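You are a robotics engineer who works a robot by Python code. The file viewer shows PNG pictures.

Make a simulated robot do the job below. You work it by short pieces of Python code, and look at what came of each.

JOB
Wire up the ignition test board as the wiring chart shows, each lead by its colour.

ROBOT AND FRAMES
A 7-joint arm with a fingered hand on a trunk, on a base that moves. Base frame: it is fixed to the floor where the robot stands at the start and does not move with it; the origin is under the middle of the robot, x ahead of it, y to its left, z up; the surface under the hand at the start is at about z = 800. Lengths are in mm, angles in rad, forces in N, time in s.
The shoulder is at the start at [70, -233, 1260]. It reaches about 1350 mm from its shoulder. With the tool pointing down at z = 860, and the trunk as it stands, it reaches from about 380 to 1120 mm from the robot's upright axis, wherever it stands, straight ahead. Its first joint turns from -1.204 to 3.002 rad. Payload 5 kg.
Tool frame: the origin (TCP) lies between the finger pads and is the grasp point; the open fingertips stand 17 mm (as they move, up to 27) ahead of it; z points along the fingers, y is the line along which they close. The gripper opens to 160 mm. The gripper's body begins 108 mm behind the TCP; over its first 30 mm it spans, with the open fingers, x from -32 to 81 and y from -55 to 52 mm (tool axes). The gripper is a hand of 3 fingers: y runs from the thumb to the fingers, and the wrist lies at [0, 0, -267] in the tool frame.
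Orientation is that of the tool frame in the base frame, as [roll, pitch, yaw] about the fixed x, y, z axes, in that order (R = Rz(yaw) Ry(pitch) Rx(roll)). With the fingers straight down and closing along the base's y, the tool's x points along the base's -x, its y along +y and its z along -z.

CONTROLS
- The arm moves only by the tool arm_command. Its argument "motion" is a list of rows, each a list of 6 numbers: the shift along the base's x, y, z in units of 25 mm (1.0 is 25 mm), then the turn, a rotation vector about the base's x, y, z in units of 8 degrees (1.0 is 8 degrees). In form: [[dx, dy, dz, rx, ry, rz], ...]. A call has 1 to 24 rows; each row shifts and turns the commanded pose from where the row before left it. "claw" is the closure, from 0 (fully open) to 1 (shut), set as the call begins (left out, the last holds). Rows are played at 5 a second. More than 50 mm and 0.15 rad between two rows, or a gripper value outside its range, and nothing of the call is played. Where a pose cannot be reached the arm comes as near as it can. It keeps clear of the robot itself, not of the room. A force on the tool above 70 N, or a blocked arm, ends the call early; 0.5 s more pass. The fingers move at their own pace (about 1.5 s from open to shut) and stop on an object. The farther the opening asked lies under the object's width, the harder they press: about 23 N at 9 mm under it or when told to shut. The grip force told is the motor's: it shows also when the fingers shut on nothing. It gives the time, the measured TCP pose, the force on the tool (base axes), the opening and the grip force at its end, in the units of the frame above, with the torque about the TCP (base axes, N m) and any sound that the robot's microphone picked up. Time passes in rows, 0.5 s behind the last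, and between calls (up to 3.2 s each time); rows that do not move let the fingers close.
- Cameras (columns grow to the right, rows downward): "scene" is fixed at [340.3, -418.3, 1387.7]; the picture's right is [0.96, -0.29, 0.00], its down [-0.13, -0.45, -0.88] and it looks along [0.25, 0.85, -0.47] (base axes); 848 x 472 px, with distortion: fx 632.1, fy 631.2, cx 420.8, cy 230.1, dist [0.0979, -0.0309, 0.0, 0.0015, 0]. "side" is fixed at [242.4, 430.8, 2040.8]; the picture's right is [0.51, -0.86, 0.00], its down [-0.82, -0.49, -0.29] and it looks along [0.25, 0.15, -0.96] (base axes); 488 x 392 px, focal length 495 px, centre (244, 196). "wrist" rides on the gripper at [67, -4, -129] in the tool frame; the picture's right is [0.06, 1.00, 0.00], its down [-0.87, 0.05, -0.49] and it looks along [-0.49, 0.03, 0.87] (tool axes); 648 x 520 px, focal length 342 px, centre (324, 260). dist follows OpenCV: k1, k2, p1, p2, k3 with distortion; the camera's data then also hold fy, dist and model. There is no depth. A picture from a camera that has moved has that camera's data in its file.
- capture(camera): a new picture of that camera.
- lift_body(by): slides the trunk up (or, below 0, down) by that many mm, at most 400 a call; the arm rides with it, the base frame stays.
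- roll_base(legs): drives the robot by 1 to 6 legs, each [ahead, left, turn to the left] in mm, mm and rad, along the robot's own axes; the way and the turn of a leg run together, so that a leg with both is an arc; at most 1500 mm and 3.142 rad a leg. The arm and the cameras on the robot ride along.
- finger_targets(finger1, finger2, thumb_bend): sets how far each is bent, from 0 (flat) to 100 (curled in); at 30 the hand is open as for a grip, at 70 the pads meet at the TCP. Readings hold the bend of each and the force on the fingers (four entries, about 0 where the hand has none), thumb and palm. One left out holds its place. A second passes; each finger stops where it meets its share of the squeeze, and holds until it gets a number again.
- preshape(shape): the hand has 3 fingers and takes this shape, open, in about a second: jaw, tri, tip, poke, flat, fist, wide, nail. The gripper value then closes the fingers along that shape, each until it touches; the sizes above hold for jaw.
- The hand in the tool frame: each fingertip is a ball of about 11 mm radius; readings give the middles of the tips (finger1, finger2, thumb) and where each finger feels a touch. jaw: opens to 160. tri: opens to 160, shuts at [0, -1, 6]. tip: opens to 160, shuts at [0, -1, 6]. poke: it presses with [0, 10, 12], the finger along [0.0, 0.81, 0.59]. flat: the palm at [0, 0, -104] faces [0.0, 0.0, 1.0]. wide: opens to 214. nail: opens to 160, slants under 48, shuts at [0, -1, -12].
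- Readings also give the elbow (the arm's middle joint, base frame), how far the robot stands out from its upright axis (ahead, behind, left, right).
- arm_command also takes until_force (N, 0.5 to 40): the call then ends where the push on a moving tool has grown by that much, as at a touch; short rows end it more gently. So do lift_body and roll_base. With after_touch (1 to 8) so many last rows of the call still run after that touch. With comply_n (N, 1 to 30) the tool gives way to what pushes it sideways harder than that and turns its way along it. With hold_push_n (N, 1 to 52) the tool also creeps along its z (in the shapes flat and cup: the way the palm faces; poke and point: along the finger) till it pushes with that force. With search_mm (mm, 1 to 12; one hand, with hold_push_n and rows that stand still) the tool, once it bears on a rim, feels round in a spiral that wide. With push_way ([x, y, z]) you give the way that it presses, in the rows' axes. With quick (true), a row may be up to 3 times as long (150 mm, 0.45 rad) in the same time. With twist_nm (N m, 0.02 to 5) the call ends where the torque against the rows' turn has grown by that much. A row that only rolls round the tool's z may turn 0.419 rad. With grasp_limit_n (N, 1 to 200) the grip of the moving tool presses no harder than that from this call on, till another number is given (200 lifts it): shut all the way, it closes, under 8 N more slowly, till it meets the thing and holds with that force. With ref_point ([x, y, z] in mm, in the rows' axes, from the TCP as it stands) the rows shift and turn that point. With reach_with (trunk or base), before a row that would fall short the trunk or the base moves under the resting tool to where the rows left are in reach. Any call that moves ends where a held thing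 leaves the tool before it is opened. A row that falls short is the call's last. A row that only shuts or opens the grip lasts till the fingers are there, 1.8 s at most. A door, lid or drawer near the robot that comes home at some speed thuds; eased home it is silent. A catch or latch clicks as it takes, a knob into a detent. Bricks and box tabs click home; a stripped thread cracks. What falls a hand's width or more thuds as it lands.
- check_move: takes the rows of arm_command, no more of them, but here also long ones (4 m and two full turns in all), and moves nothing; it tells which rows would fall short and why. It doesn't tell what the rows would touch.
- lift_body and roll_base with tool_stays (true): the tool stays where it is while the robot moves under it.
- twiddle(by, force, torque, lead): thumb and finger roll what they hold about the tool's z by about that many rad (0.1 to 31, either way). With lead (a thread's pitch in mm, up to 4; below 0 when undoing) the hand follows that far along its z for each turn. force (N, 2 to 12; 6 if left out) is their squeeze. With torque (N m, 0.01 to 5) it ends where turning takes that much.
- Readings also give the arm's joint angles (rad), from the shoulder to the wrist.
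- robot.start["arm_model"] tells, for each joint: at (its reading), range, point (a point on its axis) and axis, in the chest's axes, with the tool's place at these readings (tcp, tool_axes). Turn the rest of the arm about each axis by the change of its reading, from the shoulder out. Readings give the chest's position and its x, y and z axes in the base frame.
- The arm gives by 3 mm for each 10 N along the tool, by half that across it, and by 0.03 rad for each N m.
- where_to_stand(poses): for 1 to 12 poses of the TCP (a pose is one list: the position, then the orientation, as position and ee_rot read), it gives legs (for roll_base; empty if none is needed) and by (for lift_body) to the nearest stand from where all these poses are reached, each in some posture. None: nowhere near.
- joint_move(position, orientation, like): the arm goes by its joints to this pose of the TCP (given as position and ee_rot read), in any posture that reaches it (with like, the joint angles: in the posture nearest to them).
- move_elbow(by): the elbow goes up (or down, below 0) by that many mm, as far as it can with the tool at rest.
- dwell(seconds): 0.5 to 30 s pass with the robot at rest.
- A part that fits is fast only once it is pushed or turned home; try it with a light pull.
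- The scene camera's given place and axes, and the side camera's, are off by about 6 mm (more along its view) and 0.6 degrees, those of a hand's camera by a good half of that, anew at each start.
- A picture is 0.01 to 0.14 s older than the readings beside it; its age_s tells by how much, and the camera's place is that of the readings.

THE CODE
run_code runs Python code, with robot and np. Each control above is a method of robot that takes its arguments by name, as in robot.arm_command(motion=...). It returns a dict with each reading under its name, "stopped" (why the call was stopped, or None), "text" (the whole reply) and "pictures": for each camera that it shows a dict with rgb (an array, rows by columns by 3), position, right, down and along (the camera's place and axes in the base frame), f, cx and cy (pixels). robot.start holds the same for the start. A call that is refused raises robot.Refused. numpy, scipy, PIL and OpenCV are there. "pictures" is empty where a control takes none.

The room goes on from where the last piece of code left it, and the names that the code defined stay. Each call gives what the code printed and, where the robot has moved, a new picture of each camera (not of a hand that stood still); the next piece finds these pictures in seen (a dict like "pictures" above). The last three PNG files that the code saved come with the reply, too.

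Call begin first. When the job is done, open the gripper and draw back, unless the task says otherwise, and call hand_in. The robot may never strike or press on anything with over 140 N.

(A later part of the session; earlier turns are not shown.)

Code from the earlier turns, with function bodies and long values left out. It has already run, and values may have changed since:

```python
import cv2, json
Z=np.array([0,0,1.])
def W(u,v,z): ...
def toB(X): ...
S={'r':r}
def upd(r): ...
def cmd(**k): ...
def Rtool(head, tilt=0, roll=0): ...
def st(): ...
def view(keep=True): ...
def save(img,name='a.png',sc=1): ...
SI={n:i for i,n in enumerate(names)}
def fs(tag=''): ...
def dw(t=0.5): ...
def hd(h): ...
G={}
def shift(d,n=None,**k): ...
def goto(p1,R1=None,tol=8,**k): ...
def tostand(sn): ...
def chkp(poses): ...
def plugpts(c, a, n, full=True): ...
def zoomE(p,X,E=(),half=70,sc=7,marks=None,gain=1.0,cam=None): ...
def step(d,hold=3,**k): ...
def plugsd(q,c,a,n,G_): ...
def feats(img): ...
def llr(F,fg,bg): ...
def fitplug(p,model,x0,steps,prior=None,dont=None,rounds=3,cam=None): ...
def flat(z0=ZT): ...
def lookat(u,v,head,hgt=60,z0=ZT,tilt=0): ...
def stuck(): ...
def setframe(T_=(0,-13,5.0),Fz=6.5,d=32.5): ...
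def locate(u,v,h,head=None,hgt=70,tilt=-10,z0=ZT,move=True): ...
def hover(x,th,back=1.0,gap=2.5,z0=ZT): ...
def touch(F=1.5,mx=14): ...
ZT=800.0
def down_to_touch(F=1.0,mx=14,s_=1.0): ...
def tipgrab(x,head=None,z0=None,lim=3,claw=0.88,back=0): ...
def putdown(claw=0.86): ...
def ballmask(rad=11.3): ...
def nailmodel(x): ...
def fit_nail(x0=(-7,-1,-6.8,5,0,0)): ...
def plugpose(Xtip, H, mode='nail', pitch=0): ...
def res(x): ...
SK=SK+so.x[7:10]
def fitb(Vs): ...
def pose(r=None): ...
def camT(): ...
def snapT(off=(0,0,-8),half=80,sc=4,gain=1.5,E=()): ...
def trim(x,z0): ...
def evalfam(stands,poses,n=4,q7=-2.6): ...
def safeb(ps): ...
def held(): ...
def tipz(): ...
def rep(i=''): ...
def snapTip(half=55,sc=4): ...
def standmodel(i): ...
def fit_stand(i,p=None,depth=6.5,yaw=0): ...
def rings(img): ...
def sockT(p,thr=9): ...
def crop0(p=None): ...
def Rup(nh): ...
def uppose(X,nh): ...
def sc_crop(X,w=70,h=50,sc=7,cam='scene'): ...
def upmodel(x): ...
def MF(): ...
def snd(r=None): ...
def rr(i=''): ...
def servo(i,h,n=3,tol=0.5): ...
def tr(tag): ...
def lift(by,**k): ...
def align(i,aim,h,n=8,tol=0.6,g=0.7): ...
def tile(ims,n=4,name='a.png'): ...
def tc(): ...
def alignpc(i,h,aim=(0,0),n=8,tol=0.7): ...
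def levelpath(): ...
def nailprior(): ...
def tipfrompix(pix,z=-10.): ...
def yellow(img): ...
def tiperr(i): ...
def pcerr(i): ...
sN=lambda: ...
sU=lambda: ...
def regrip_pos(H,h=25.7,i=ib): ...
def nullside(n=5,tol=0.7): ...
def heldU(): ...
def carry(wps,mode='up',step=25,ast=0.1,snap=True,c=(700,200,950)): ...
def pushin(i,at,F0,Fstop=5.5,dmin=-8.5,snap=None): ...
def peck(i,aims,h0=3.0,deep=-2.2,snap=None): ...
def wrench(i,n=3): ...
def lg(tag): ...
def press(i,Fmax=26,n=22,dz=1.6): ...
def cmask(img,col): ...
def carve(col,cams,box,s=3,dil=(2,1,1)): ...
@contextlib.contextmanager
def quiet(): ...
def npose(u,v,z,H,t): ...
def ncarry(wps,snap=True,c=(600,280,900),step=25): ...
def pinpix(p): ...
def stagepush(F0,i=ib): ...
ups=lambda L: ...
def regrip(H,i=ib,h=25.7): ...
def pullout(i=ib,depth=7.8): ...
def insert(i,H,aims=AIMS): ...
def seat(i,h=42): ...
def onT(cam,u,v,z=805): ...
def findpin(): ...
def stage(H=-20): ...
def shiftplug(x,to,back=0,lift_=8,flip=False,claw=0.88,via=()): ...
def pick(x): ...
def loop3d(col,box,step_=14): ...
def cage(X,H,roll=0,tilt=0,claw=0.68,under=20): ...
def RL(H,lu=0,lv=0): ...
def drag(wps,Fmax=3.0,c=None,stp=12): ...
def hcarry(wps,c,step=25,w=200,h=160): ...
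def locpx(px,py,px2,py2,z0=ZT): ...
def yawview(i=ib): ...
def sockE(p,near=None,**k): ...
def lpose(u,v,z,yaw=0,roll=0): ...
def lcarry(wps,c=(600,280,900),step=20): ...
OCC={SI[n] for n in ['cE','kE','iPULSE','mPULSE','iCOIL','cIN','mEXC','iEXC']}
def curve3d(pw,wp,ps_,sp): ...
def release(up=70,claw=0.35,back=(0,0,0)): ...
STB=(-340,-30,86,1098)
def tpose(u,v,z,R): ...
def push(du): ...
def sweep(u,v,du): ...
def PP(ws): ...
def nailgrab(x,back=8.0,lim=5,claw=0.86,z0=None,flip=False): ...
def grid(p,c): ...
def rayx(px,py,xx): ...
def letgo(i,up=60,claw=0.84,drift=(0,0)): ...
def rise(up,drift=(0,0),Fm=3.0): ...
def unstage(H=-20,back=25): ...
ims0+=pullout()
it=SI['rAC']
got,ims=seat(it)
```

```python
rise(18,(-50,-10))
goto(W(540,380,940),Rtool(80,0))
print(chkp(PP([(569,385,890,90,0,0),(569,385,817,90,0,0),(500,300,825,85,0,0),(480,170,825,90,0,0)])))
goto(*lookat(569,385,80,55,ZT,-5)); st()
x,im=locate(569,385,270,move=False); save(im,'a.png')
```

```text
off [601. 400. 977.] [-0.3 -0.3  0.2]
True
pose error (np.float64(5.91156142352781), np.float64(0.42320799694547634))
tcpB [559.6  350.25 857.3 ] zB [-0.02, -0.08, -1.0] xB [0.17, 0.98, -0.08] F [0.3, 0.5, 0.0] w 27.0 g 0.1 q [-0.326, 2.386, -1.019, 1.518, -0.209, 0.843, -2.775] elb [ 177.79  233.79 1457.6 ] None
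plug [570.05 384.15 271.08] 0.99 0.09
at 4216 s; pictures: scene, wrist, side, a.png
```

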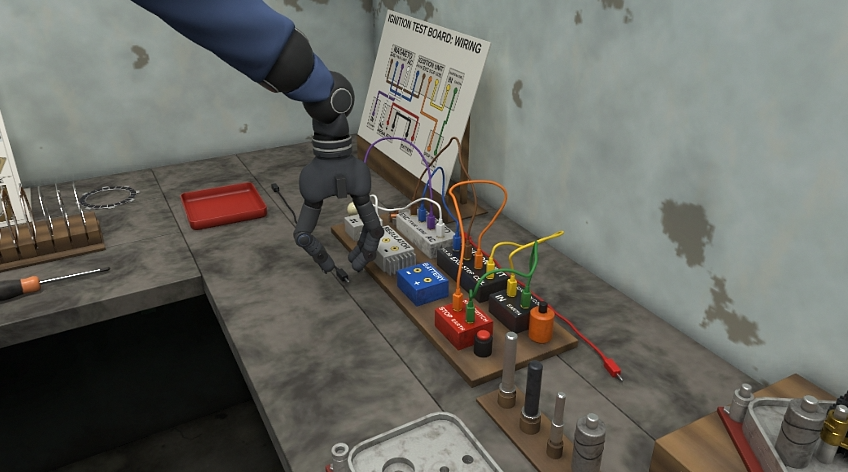

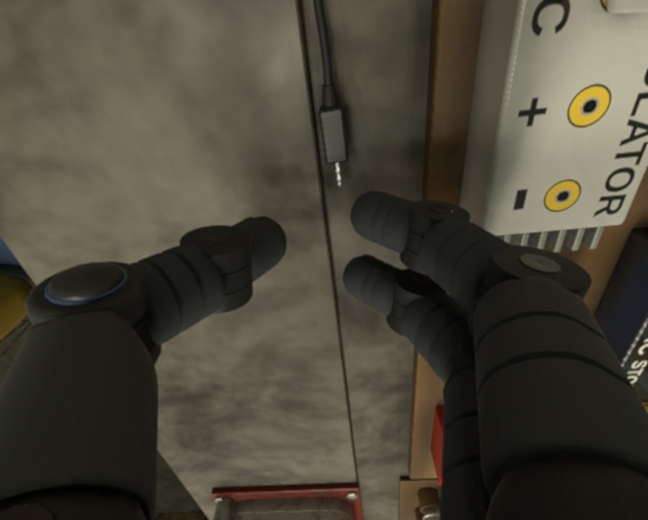

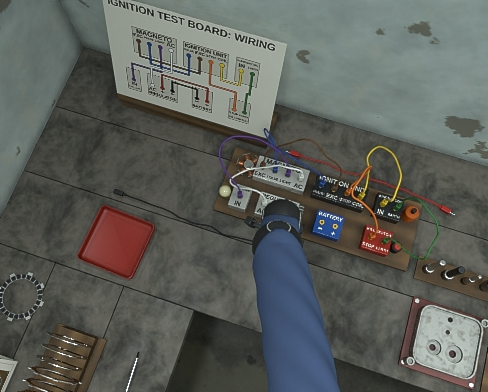

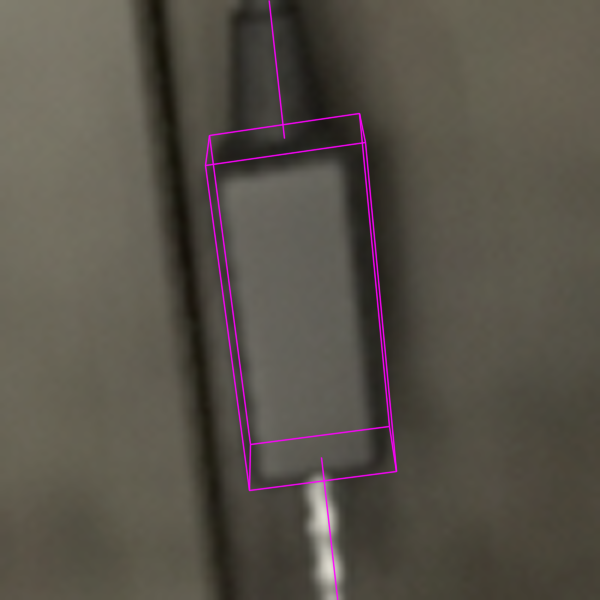

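```python
ims=tipgrab(np.array([569.5,384.2,271.]),head=88,back=-2,lim=4,claw=0.89)
assert S['r']['finger forces'][4]>1
step([0,0,3],1); z=pose()[0][2]
for w in [(545,345,80),(510,270,78),(490,200,80),(485,165,84)]: goto(W(w[0],w[1],z),Rtool(w[2],0),step=12,ast=0.08)
ims.append(snapT((0,0,10))); putdown(); cmd(motion=[[0]*6]*4,claw=0.6)
goto(*lookat(485,165,62,55,ZT,-10)); x,im=locate(485,165,265,move=False)
tile(ims+[im],5)
```

```text
touch 6 [570.92 383.58 819.9 ] [-0.14, 0.6, 2.31] [0.4, 0.8, 0.0, 0.1, 0.9, 0.0] [[17.2, 17.5, 19.0], [-13.7, 17.1, 18.9], [1.5, -23.1, 18.9]]
 [68.0, 69.0, 68.0] [[14.7, 15.1, 7.1], [-14.5, 12.7, 7.5], [0.1, -16.1, 5.9]] [2.1, 2.5, 0.0, 0.0, 4.7, 0.0] 5.5 2.6
[570.67 383.84 820.2 ] [[13.8, 4.9, 6.7], [-9.1, 6.6, 8.2], [1.2, -6.3, 8.1]]
 [68.0, 69.0, 69.0] [[14.7, 15.1, 7.1], [-14.5, 12.7, 7.5], [0.1, -16.1, 5.9]] [1.8, 2.0, 0.1, 0.1, 3.8, 0.0] 4.9 2.8
[[14.7, 5.2, 7.2], [-9.7, 5.9, 7.0], [1.1, -6.0, 8.2]] None
touch 7 [483.15 165.98 819.2 ] [-0.02, -0.41, 1.68] [1.8, 3.2, 0.0, 0.1, 4.1, 0.0] [[14.0, 5.2, 7.2], [-10.9, 8.1, 9.6], [1.0, -6.1, 7.2]]
open [64.0, 65.0, 65.0] [[15.1, 22.3, 6.2], [-15.2, 21.4, 6.0], [-0.1, -21.6, 5.6]] [0.0, 0.0, 0.1, 0.0, 0.0, 0.1] 22.9 0.0
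plug [483.48 168.33 267.07] 1.0 0.13
at 4249 s; pictures: scene, wrist, side, a.png
```

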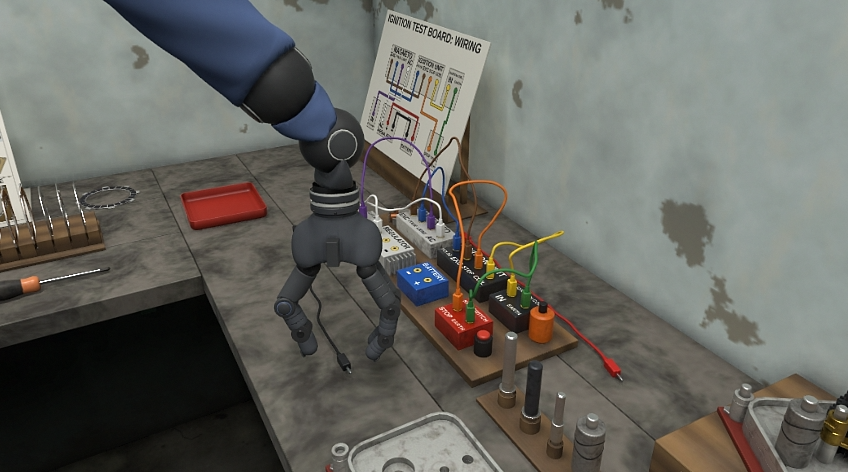

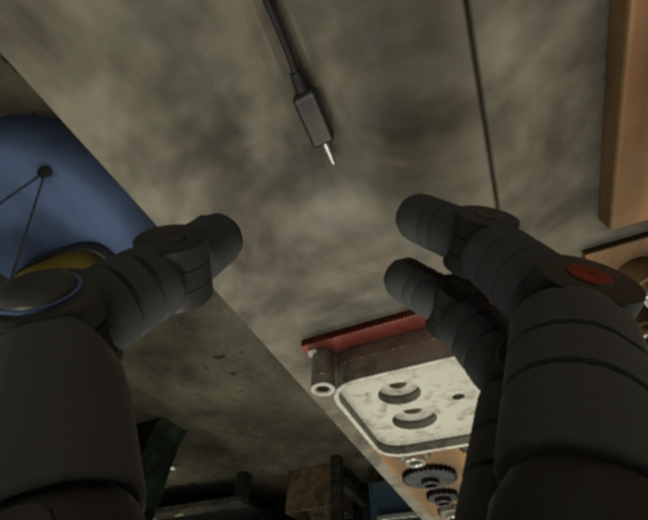

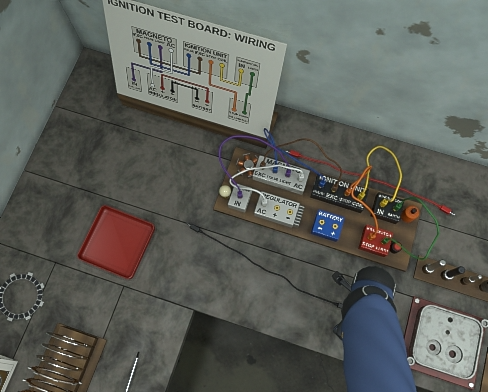

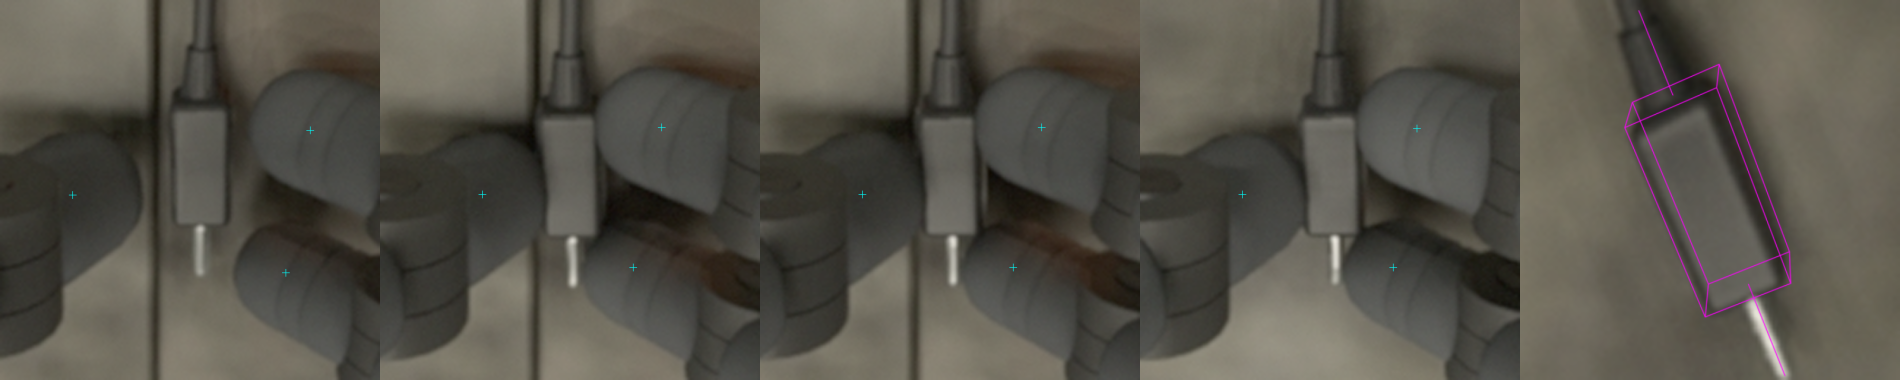

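```python
EY=np.array([14.8,25.5,1.5]);EY/=np.linalg.norm(EY); EZ=np.array([0,0,1.])-EY*EY[2];EZ/=np.linalg.norm(EZ); EX=np.cross(EY,EZ)
PC2=np.array([7.6,-0.3,5.8])
def tframe(T):
    T=np.radians(T); a=-np.sin(T)*EX+np.cos(T)*EZ; up=-np.cos(T)*EX-np.sin(T)*EZ
    return np.stack([a,np.cross(up,a),up],1)
def tR(h,el,T=45):
    # plug pin points to heading h, el degrees below the horizontal
    e=np.radians(el); a=hd(h)*np.cos(e)-Z*np.sin(e); up=hd(h)*np.sin(e)+Z*np.cos(e)
    return np.stack([a,np.cross(up,a),up],1)@tframe(T).T
def tP(u,v,z,h,el,T=45):
    R=tR(h,el,T); return W(u,v,z)-R@PC2,R
print(tframe(45).round(2))
x=np.array([483.3,168.0,267.])
print(chkp([tP(483,175,900,267,30),tP(483,175,860,267,0),tP(483,175,812,267,0)]))
print(chkp([tP(483,175,900,267,30),tP(483,175,860,267,0),tP(483,175,812,267,0),tP(480,200,900,255,20),tP(500,230,950,230,55),tP(540,250,950,205,90),tP(661,277,876,200,90)]))
st()
```

```text
[[-0.63  0.5  -0.59]
 [ 0.32  0.86  0.39]
 [ 0.71  0.05 -0.71]]
True
True
tcpB [471.21 134.93 868.6 ] zB [-0.08, -0.15, -0.98] xB [0.46, 0.87, -0.17] F [-0.7, 0.2, -0.4] w 64.1 g 0.0 q [-0.119, 2.491, -1.363, 1.812, -0.208, 0.749, -2.67] elb [ 136.87  154.59 1518.2 ] None
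at 4249 s; pictures: scene, wrist, side
```

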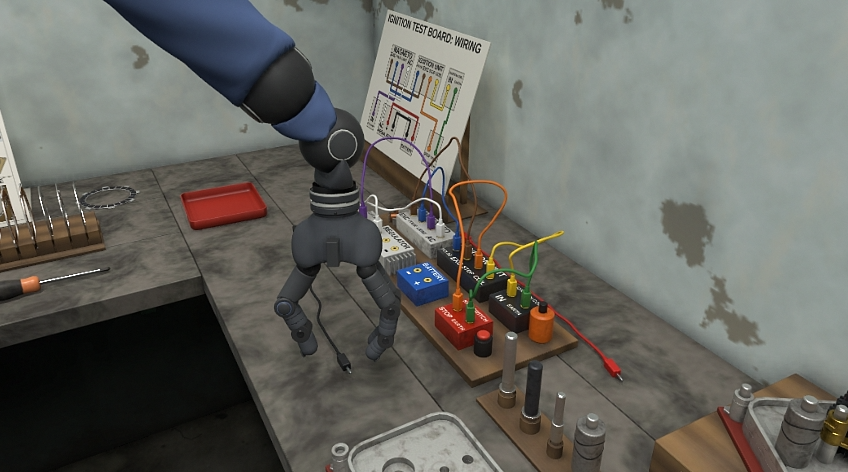

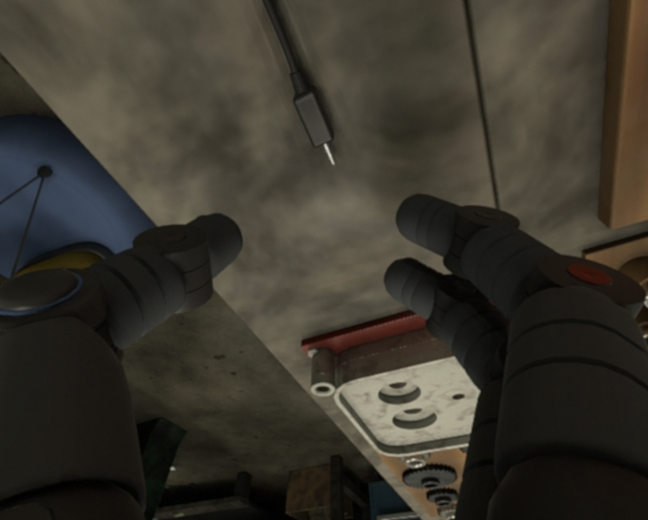

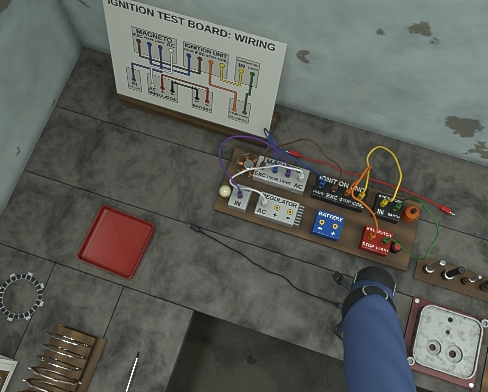

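```python
cmd(motion=[[0]*6]*4,claw=0.86)
c=W(x[0],x[1],0)-hd(x[2])*6; cb=toB(c)
goto(*tP(cb[0],cb[1],885,267,40)); goto(*tP(cb[0],cb[1],860,267,0),step=15); dw(0.5)
def tview(x,half=70,sc=5):
    p=view(False); q=camT(); return zoomE(p,flat(ZT)(x)[0],plugpts(*flat(ZT)(x)),half,sc,gain=1.5,cam=q)[0]
ims=[tview(x)]
goto(*tP(cb[0],cb[1],832,267,0),step=10); dw(0.5); ims.append(tview(x)); ims.append(cv2.resize(sc_crop(c+Z*850,70,70,5),(700,700)))
st(); fs(); tile(ims,3)
```

```text
tcpB [478.58 171.09 842.6 ] zB [0.02, -0.71, -0.7] xB [0.53, 0.6, -0.59] F [0.6, -0.7, -0.1] w 23.5 g 0.0 q [-0.724, 2.524, -0.998, 1.742, -0.562, 0.752, -2.545] elb [ 130.08  400.38 1413.7 ] None
 [65.0, 64.0, 64.0] [[14.9, 20.8, 6.6], [-15.1, 21.9, 5.8], [-0.1, -22.6, 5.2]] [0.0, 0.0, 0.0, 0.0, 0.1, 0.0] 23.5 0.0
at 4256 s; pictures: scene, wrist, side, a.png
```

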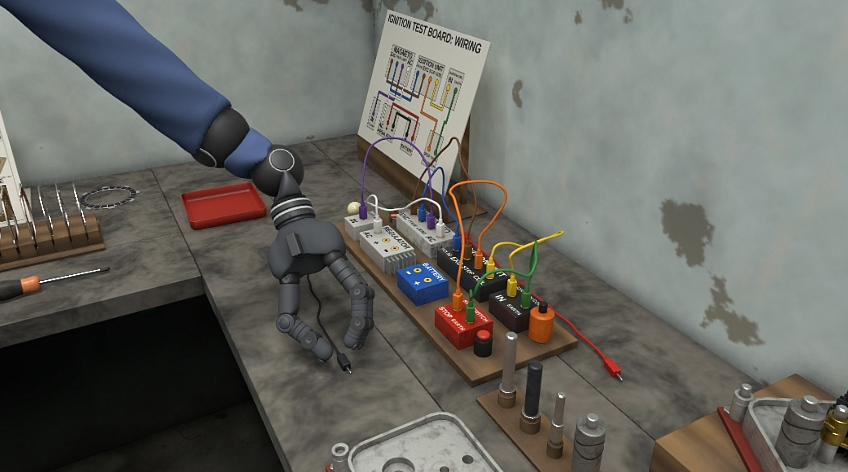

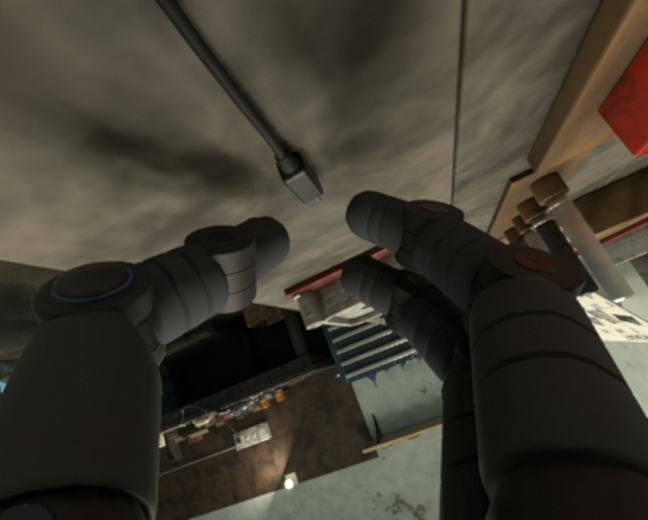

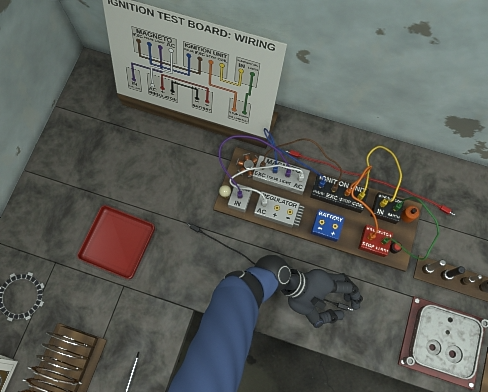

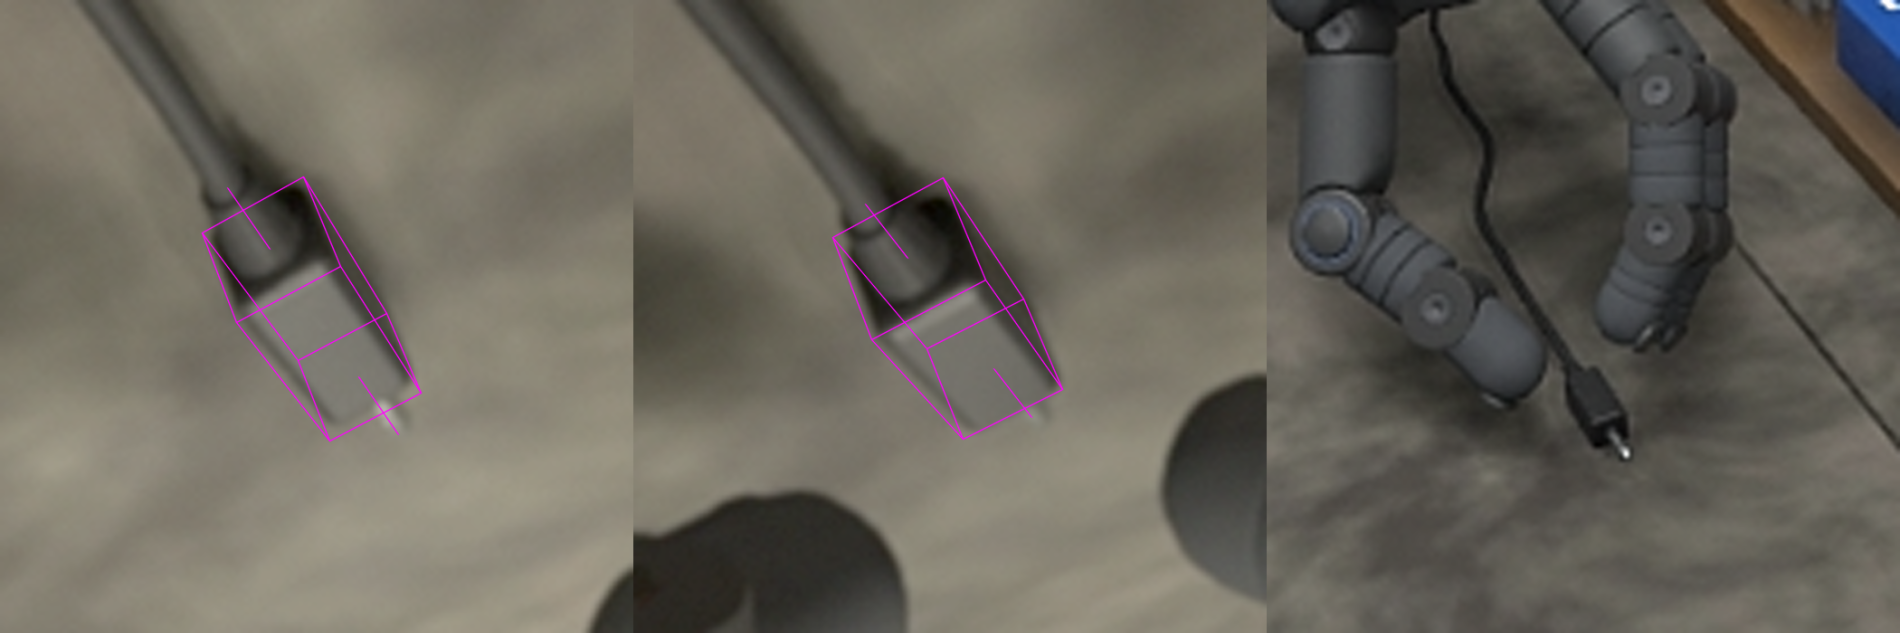

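```python
def pc2(): p,R=pose(); return p+R@PC2
def tdown(c,F=1.4,n=16,s_=1.0):
    for k in range(n):
        e=(c-pc2())[:2]; r=step(np.r_[0.5*e,-s_],2)
        if r['mean force'][2]>F: break
    print('touch',k,toB(pc2()).round(1),'err',toB(np.r_[(c-pc2())[:2],0]).round(1),MF().round(1),r.get('touch'))
cmd(motion=[[0]*6]*4,claw=0.89); fs()
step(np.r_[(c-pc2())[:2],823-pc2()[2]],2); step(np.r_[0.7*(c-pc2())[:2],0],2); ims=[sU()]
tdown(c); ims.append(sU())
cmd(motion=[[0]*6]*10,claw=1.0,grasp_limit_n=2); fs('light'); print(MF(),S['r'].get('touch')); ims.append(sU())
tdown(c,F=4,n=5,s_=0.7); fs(); ims.append(sU())
tile(ims+[sc_crop(c+Z*810,40,40,6)],5)
```

```text
[66.0, 66.0, 66.0] [[15.4, 18.7, 5.8], [-14.8, 20.2, 5.5], [0.3, -21.4, 5.0]] [0.0, 0.0, 0.0, 0.0, 0.0, 0.0] 18.5 0.1
touch 4 [483.5 172.8 817.8] err [0.1 1.2 0. ] [-1.3 -0.3  4. ] [None, None, [6.6, -22.5, 17.2]]
light [69.0, 70.0, 70.0] [[14.8, 13.1, 7.7], [-15.2, 10.4, 5.4], [0.4, -12.2, 4.7]] [2.5, 0.0, 0.0, 0.1, 2.6, 0.0] 0.9 1.4
[-0.07  0.09  1.29] [[13.9, 3.7, 9.5], None, [7.8, -5.8, 9.1]]
touch 1 [483.8 173.1 816.1] err [-0.2  0.9  0. ] [-0.2 -0.3  4.6] [[14.3, 4.9, 8.9], None, [6.9, -6.3, 8.0]]
 [69.0, 70.0, 70.0] [[15.1, 12.5, 5.9], [-15.2, 10.4, 5.4], [0.7, -10.9, 5.1]] [3.6, 0.1, 0.1, 0.0, 3.4, 0.0] 1.0 1.9
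at 4268 s; pictures: scene, wrist, side, a.png
```

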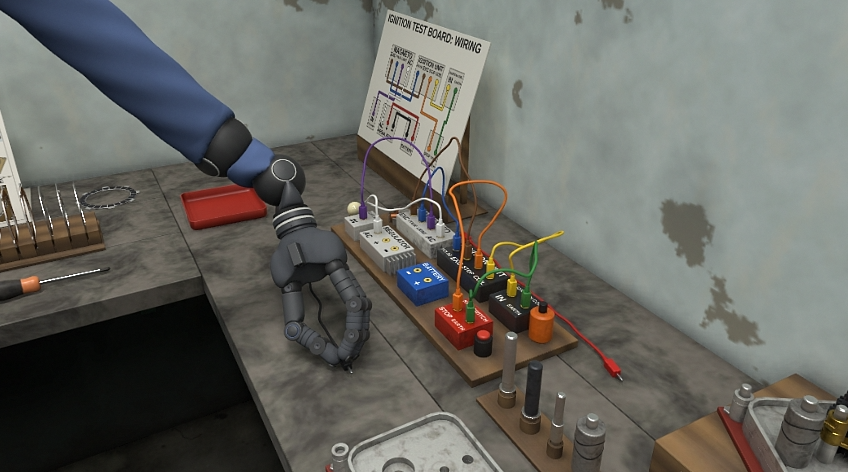

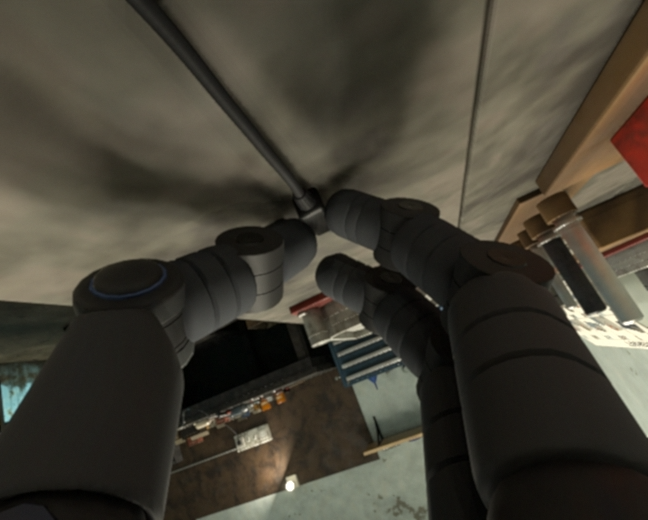

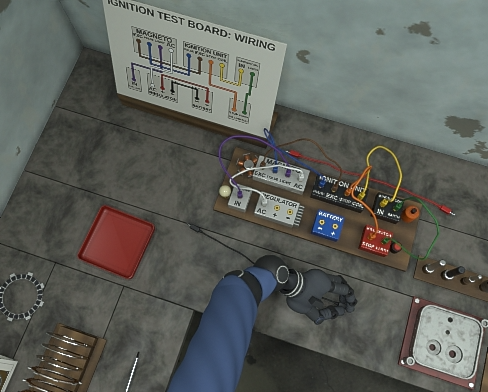

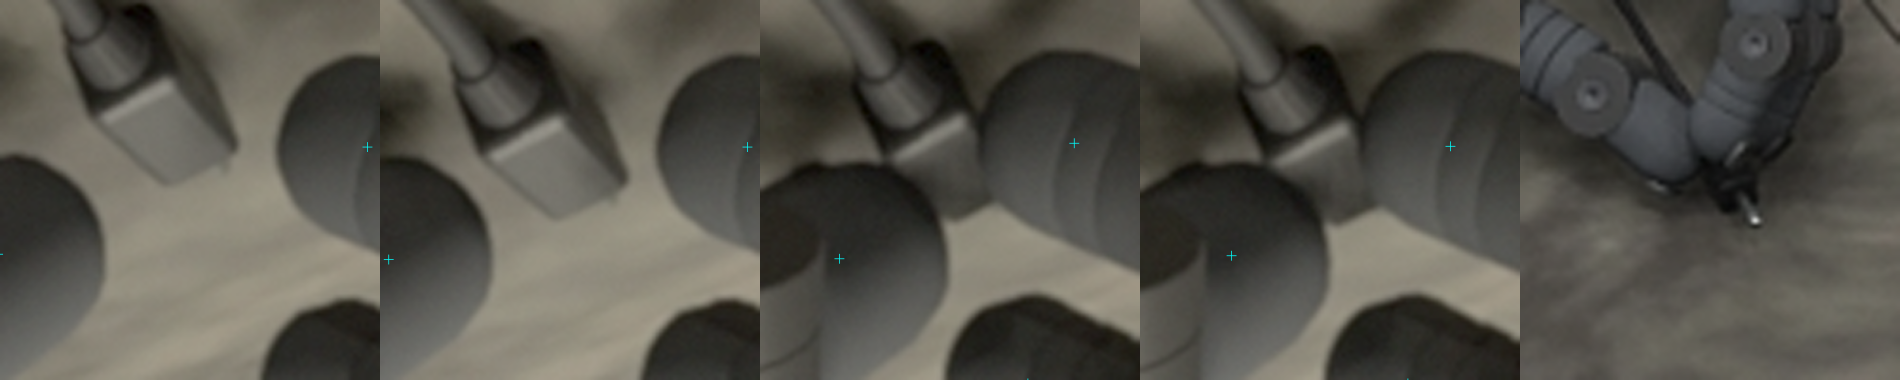

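```python
step(Z*1.0,1)
cmd(motion=[[0]*6]*6,claw=0.935); fs('open'); print(S['r'].get('touch'))
tdown(c,F=5,n=8,s_=0.8); ims=[sU()]
cmd(motion=[[0]*6]*10,claw=1.0,grasp_limit_n=8); fs('pinch'); print(toB(pc2()),MF(),S['r'].get('touch')); ims.append(sU())
step(Z*6,2); fs('lift'); print(toB(pc2()),S['r'].get('touch'),S['r']['stopped']); ims.append(sU())
dw(3); fs('later'); print(S['r'].get('touch')); ims.append(sU())
tile(ims+[sc_crop(c+Z*810,40,40,6)],5)
```

```text
open [67.0, 68.0, 68.0] [[15.3, 15.8, 6.9], [-16.4, 14.8, 6.1], [-0.7, -16.0, 4.9]] [0.0, 0.0, 0.0, 0.1, 2.0, 0.0] 9.4 0.1
[None, None, [7.1, -17.9, 19.3]]
touch 1 [483.8 174.8 814.7] err [-0.1 -0.8  0. ] [-1.3  2.3  8.7] [None, None, [7.1, -19.1, 19.0]]
pinch [68.0, 72.0, 69.0] [[14.7, 13.9, 7.2], [-15.2, 6.5, 4.1], [0.5, -10.7, 4.1]] [6.3, 0.0, 0.1, 0.0, 6.5, 0.1] 2.7 8.2
[484.13 173.56 812.99] [-1.02  1.15  4.75] [[12.4, 5.7, 7.8], None, [5.6, -3.8, 6.4]]
lift [71.0, 71.0, 71.0] [[14.8, 8.5, 6.2], [-15.4, 7.9, 4.0], [0.0, -8.9, 3.6]] [0.9, 0.0, 0.1, 0.0, 1.0, 0.1] 0.2 4.0
[484.53 173.49 819.19] [[15.8, -0.1, 10.6], None, [8.7, -5.8, 9.3]] None
later [71.0, 71.0, 70.0] [[14.5, 7.2, 5.7], [-15.3, 5.5, 6.4], [0.3, -8.3, 3.7]] [3.0, 0.0, 0.0, 0.0, 3.5, 0.1] 0.2 5.4
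[[15.3, 0.3, 10.6], None, [5.7, -5.5, 11.1]]
at 4278 s; pictures: scene, wrist, side, a.png
```

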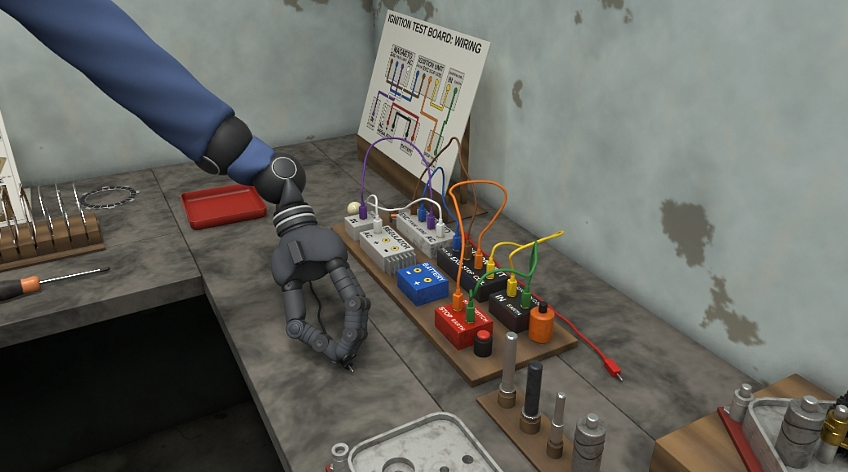

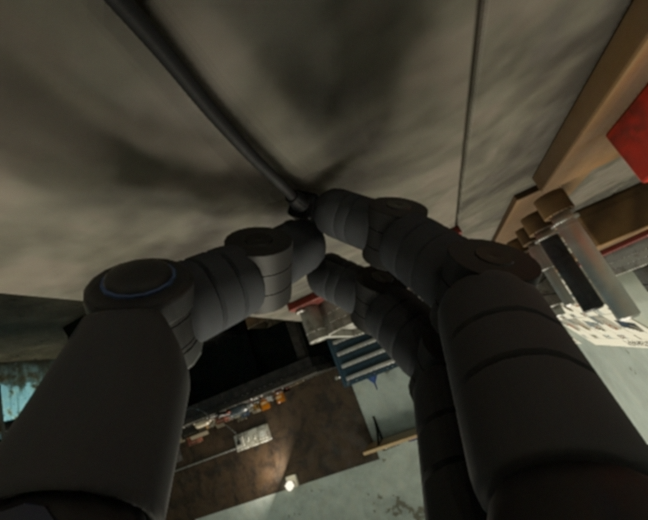

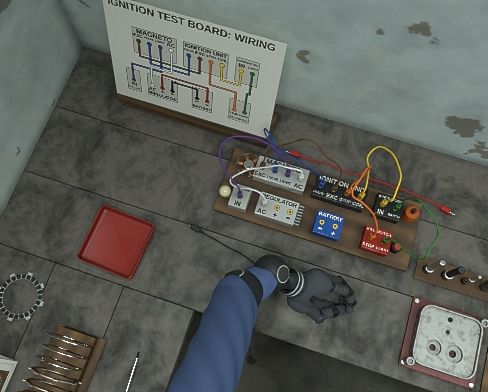

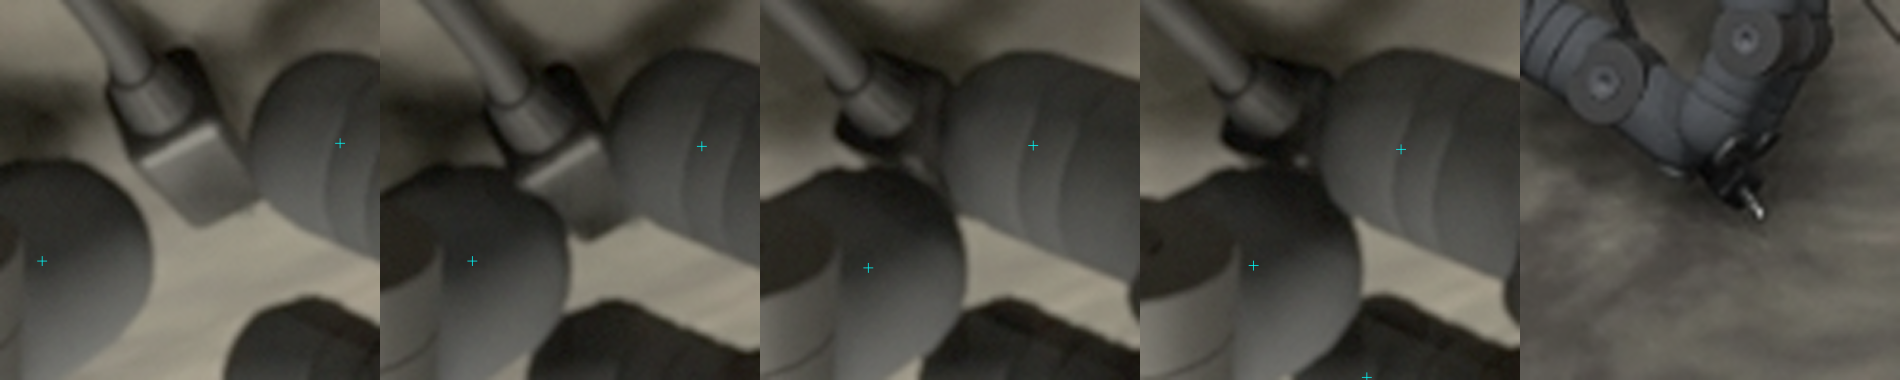

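```python
cmd(motion=[[0]*6]*5,claw=0.84); step(Z*20,1); shift(Z*40,n=2)
goto(W(480,250,940),Rtool(45,0)); goto(W(500,430,940),Rtool(-30,0)); goto(W(520,540,920),Rtool(-90,0))
x,im=locate(555,582,88,hgt=60,head=-100); save(im,'a.png'); st()
```

```text
pose error (np.float64(4.404683059879337), np.float64(0.6479057720794108))
plug [556.46 579.59  77.97] 1.0 0.02
tcpB [561.25 612.21 876.2 ] zB [0.02, 0.17, -0.99] xB [-0.17, -0.97, -0.17] F [-0.3, -0.3, 0.5] w 25.1 g 0.1 q [-0.36, 2.059, -0.188, 1.19, -0.974, 0.637, 0.04] elb [ 268.56  211.24 1325.7 ] None
at 4290 s; pictures: scene, wrist, side, a.png
```

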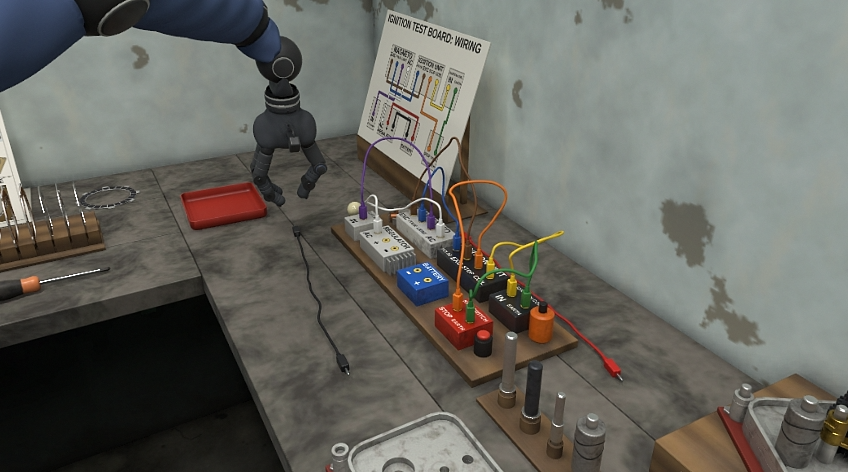

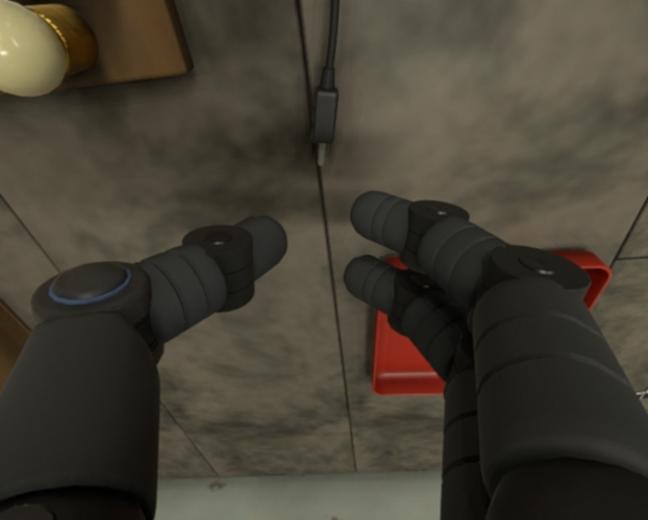

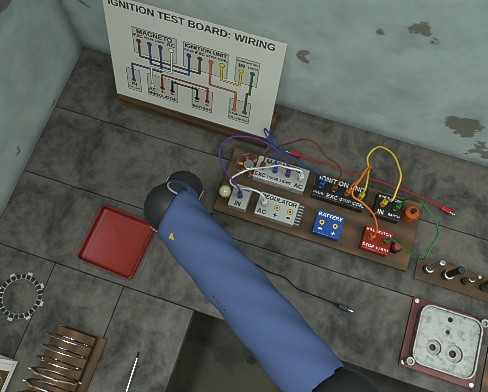

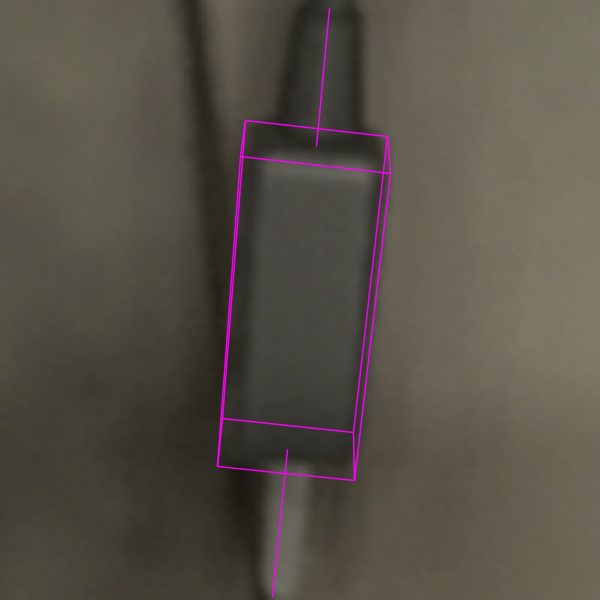

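```python
ims=shiftplug(x,(418,485,128),back=-2,claw=0.88,via=[(490,565,100),(445,525,118)])
P=PP([(450,400,1000,-60,0,0),(530,200,1120,-60,5,0),(650,40,1130,-75,10,0),(760,0,1100,-90,10,0)]); assert chkp(P)
for p_,R_ in P: goto(p_,R_,step=35)
tostand(STB); st()
tile(ims[-2:],2)
```

```text
shifted True
pose error (np.float64(7.274379872786376), np.float64(0.44780932207906426))
pose error (np.float64(8.594333097156722), np.float64(0.5157200463211884))
tcpB [ 761.7    -8.13 1097.8 ] zB [0.17, -0.01, -0.98] xB [0.0, -1.0, 0.01] F [-0.4, 0.5, 0.4] w 79.1 g 0.0 q [0.258, 2.197, -1.297, 0.731, -1.155, 1.018, -1.059] elb [ 233.74   20.99 1391.  ] None
Traceback (most recent call last):
  File "code313", line 3, in <module>
    for p_,R_ in P: goto(p_,R_,step=35)
                    ~~~~^^^^^^^^^^^^^^^
  File "code23", line 7, in goto
    if r['stopped'] or e[0]>tol or e[1]>4: st(); raise Short(str((r['stopped'],e)))
                                                 ^^^^^^^^^^^^^^^^^^^^^^^^^^^^^^^^^^
Short: (None, (np.float64(8.594333097156722), np.float64(0.5157200463211884)))
at 4331 s; pictures: scene, wrist, side
```

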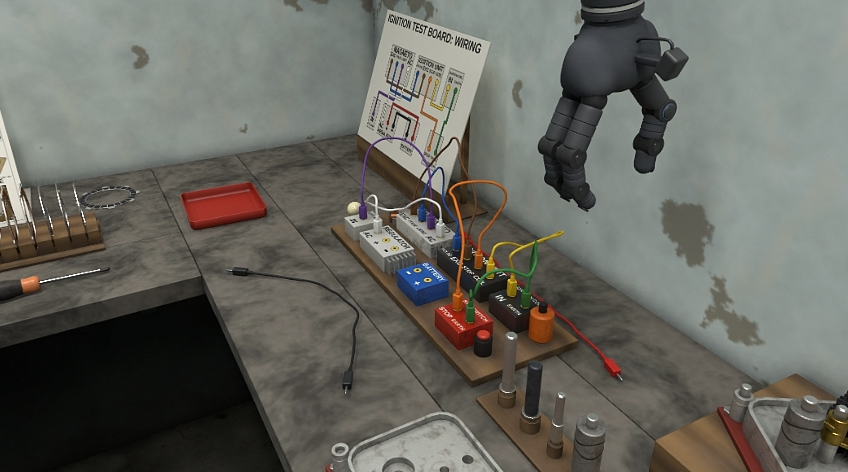

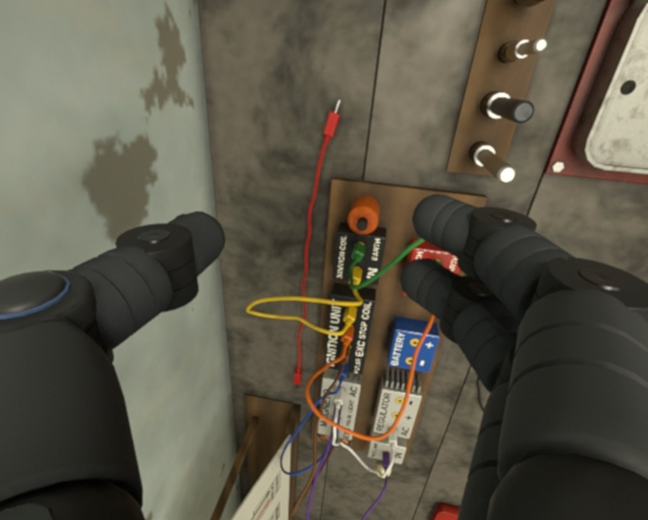

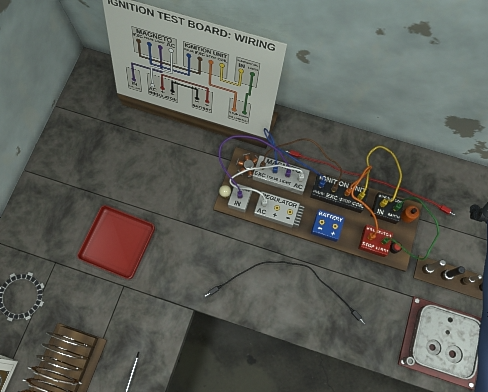

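```python
cmd(motion=[[0]*6]*4,claw=0.84)
tostand(STB)
for p_,R_ in PP([(800,-70,1020,-150,0,0),(810,-75,980,-200,0,0),(815,-75,960,-250,0,0),(815,-70,940,-282,0,0)]): goto(p_,R_,step=30)
upd(robot.preshape(shape='nail')); cmd(motion=[[0]*6]*6,claw=0.86)
goto(W(800,-50,880),Rtool(-282,0)); st()
x,im=locate(805,-20,258,move=False); save(im,'a.png')
```

```text
stand [-337.  -23.   87. 1099.] drift [4.1 0.3] [0.522, 2.424, -1.089, 1.332, -1.246, 0.642, -0.775]
tcpB [799.34 -46.74 878.8 ] zB [0.0, 0.0, -1.0] xB [0.21, 0.98, 0.0] F [0.5, 0.1, 0.5] w 23.1 g 0.1 q [0.661, 2.182, -1.368, 1.183, -1.171, 0.651, 2.501] elb [ 373.14 -163.95 1331.8 ] None
plug [802.48 -22.55 255.28] 1.0 0.0
at 4351 s; pictures: scene, wrist, side, a.png
```

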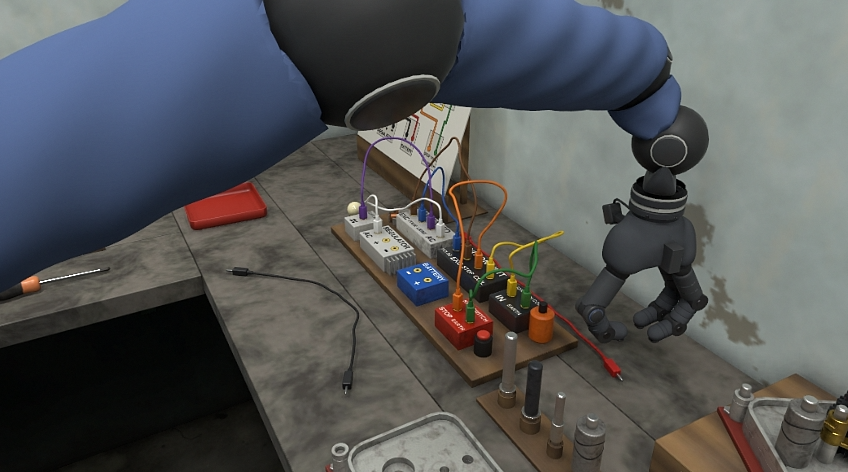

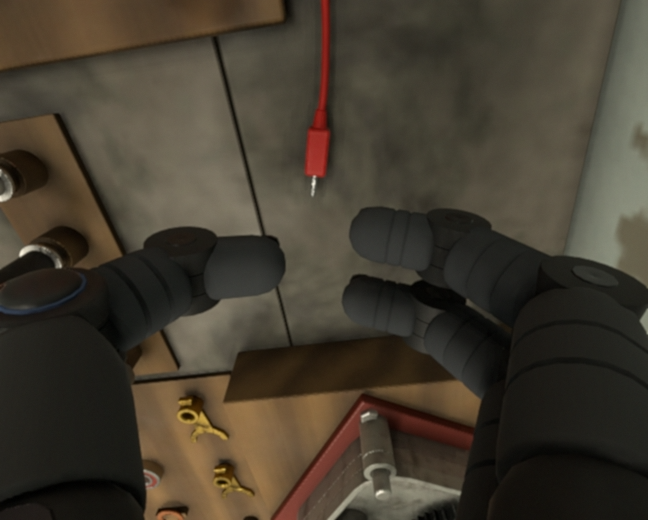

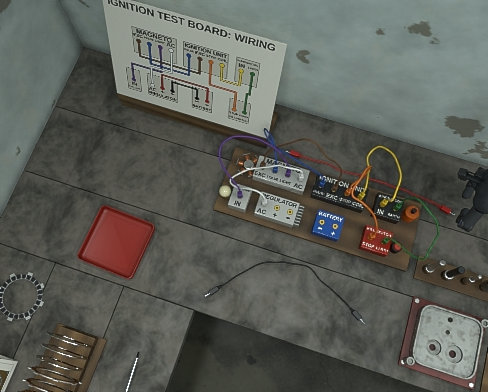

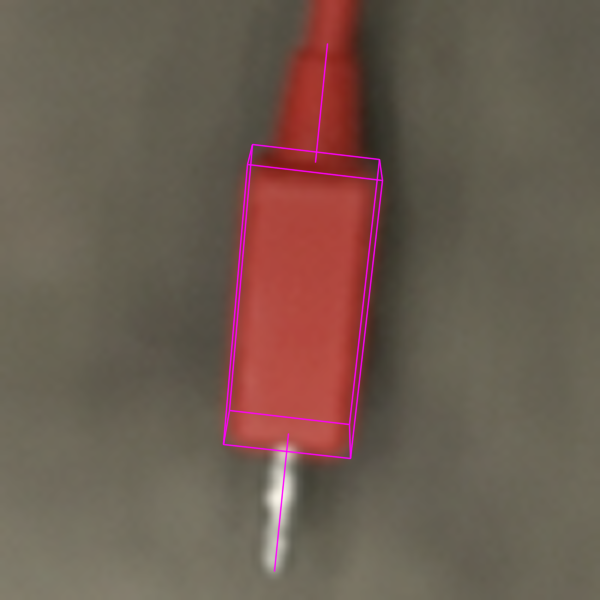

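```python
ims=nailgrab(x); print(G['c'],G['tip']); assert held(); nailprior()
ims=[cv2.resize(ims[-1],(800,640))]+hcarry([(835,-60,860,-280,0,0),(855,-95,930,-278,5,0),(860,-105,1080,-278,20,0),(855,-105,1180,-275,30,0),(850,-95,1245,-275,38,0),(850,-80,1360,-270,65,0)],(850,80,980))
tile(ims,4)
```

```text
pose error (np.float64(5.4353592946718265), np.float64(0.4774241113051105))
trim [803.28 -21.29 255.63] [0.8 1.3 0.4] 1.0 0.03
touch 9 [807.21 -12.75 798.2 ] err [-0.8  0.1  0. ] [0.16, 0.86, 4.09] [[14.0, 17.7, -0.9], [-16.0, 17.8, -1.5], [0.2, -23.5, -0.8]]
 [74.0, 73.0, 59.0] [[15.4, 11.9, -12.2], [-14.6, 13.1, -12.0], [0.4, -16.6, -14.4]] [2.1, 4.6, 0.0, 0.0, 6.0, 0.1] 6.8 5.0
[[14.0, 4.6, -6.8], [-15.0, 8.3, -8.4], [-0.6, -7.6, -11.0]]
 [74.0, 73.0, 59.0] [[15.4, 11.9, -12.2], [-14.7, 14.0, -12.0], [0.1, -15.6, -12.7]] [1.2, 2.4, 0.1, 0.0, 4.1, 0.0] 6.3 4.8
[[13.3, 2.5, -8.8], [-14.7, 4.8, -12.0], [-1.0, -6.4, -13.3]] None
in hand [-8.06 -1.05 -7.13  4.66 -0.98  4.39] tip [-34.46  -3.16  -7.75] 1.0 0.02
[-8.06 -1.05 -7.13] [-34.46  -3.16  -7.75]
[836. -61. 862.] [ 0.7  0.4 -0.3] []
[854. -95. 931.] [-0.4 -0.7  0.1] []
[ 857. -106. 1079.] [ 0.6  1.  -0.7] []
[ 858. -104. 1179.] [ 0.  -0.4 -0.1] []
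[ 850.  -96. 1244.] [ 1.   0.2 -0.2] []
[ 850.  -80. 1364.] [ 0.6  0.3 -1.5] []
at 4380 s; pictures: scene, wrist, side, a.png
```

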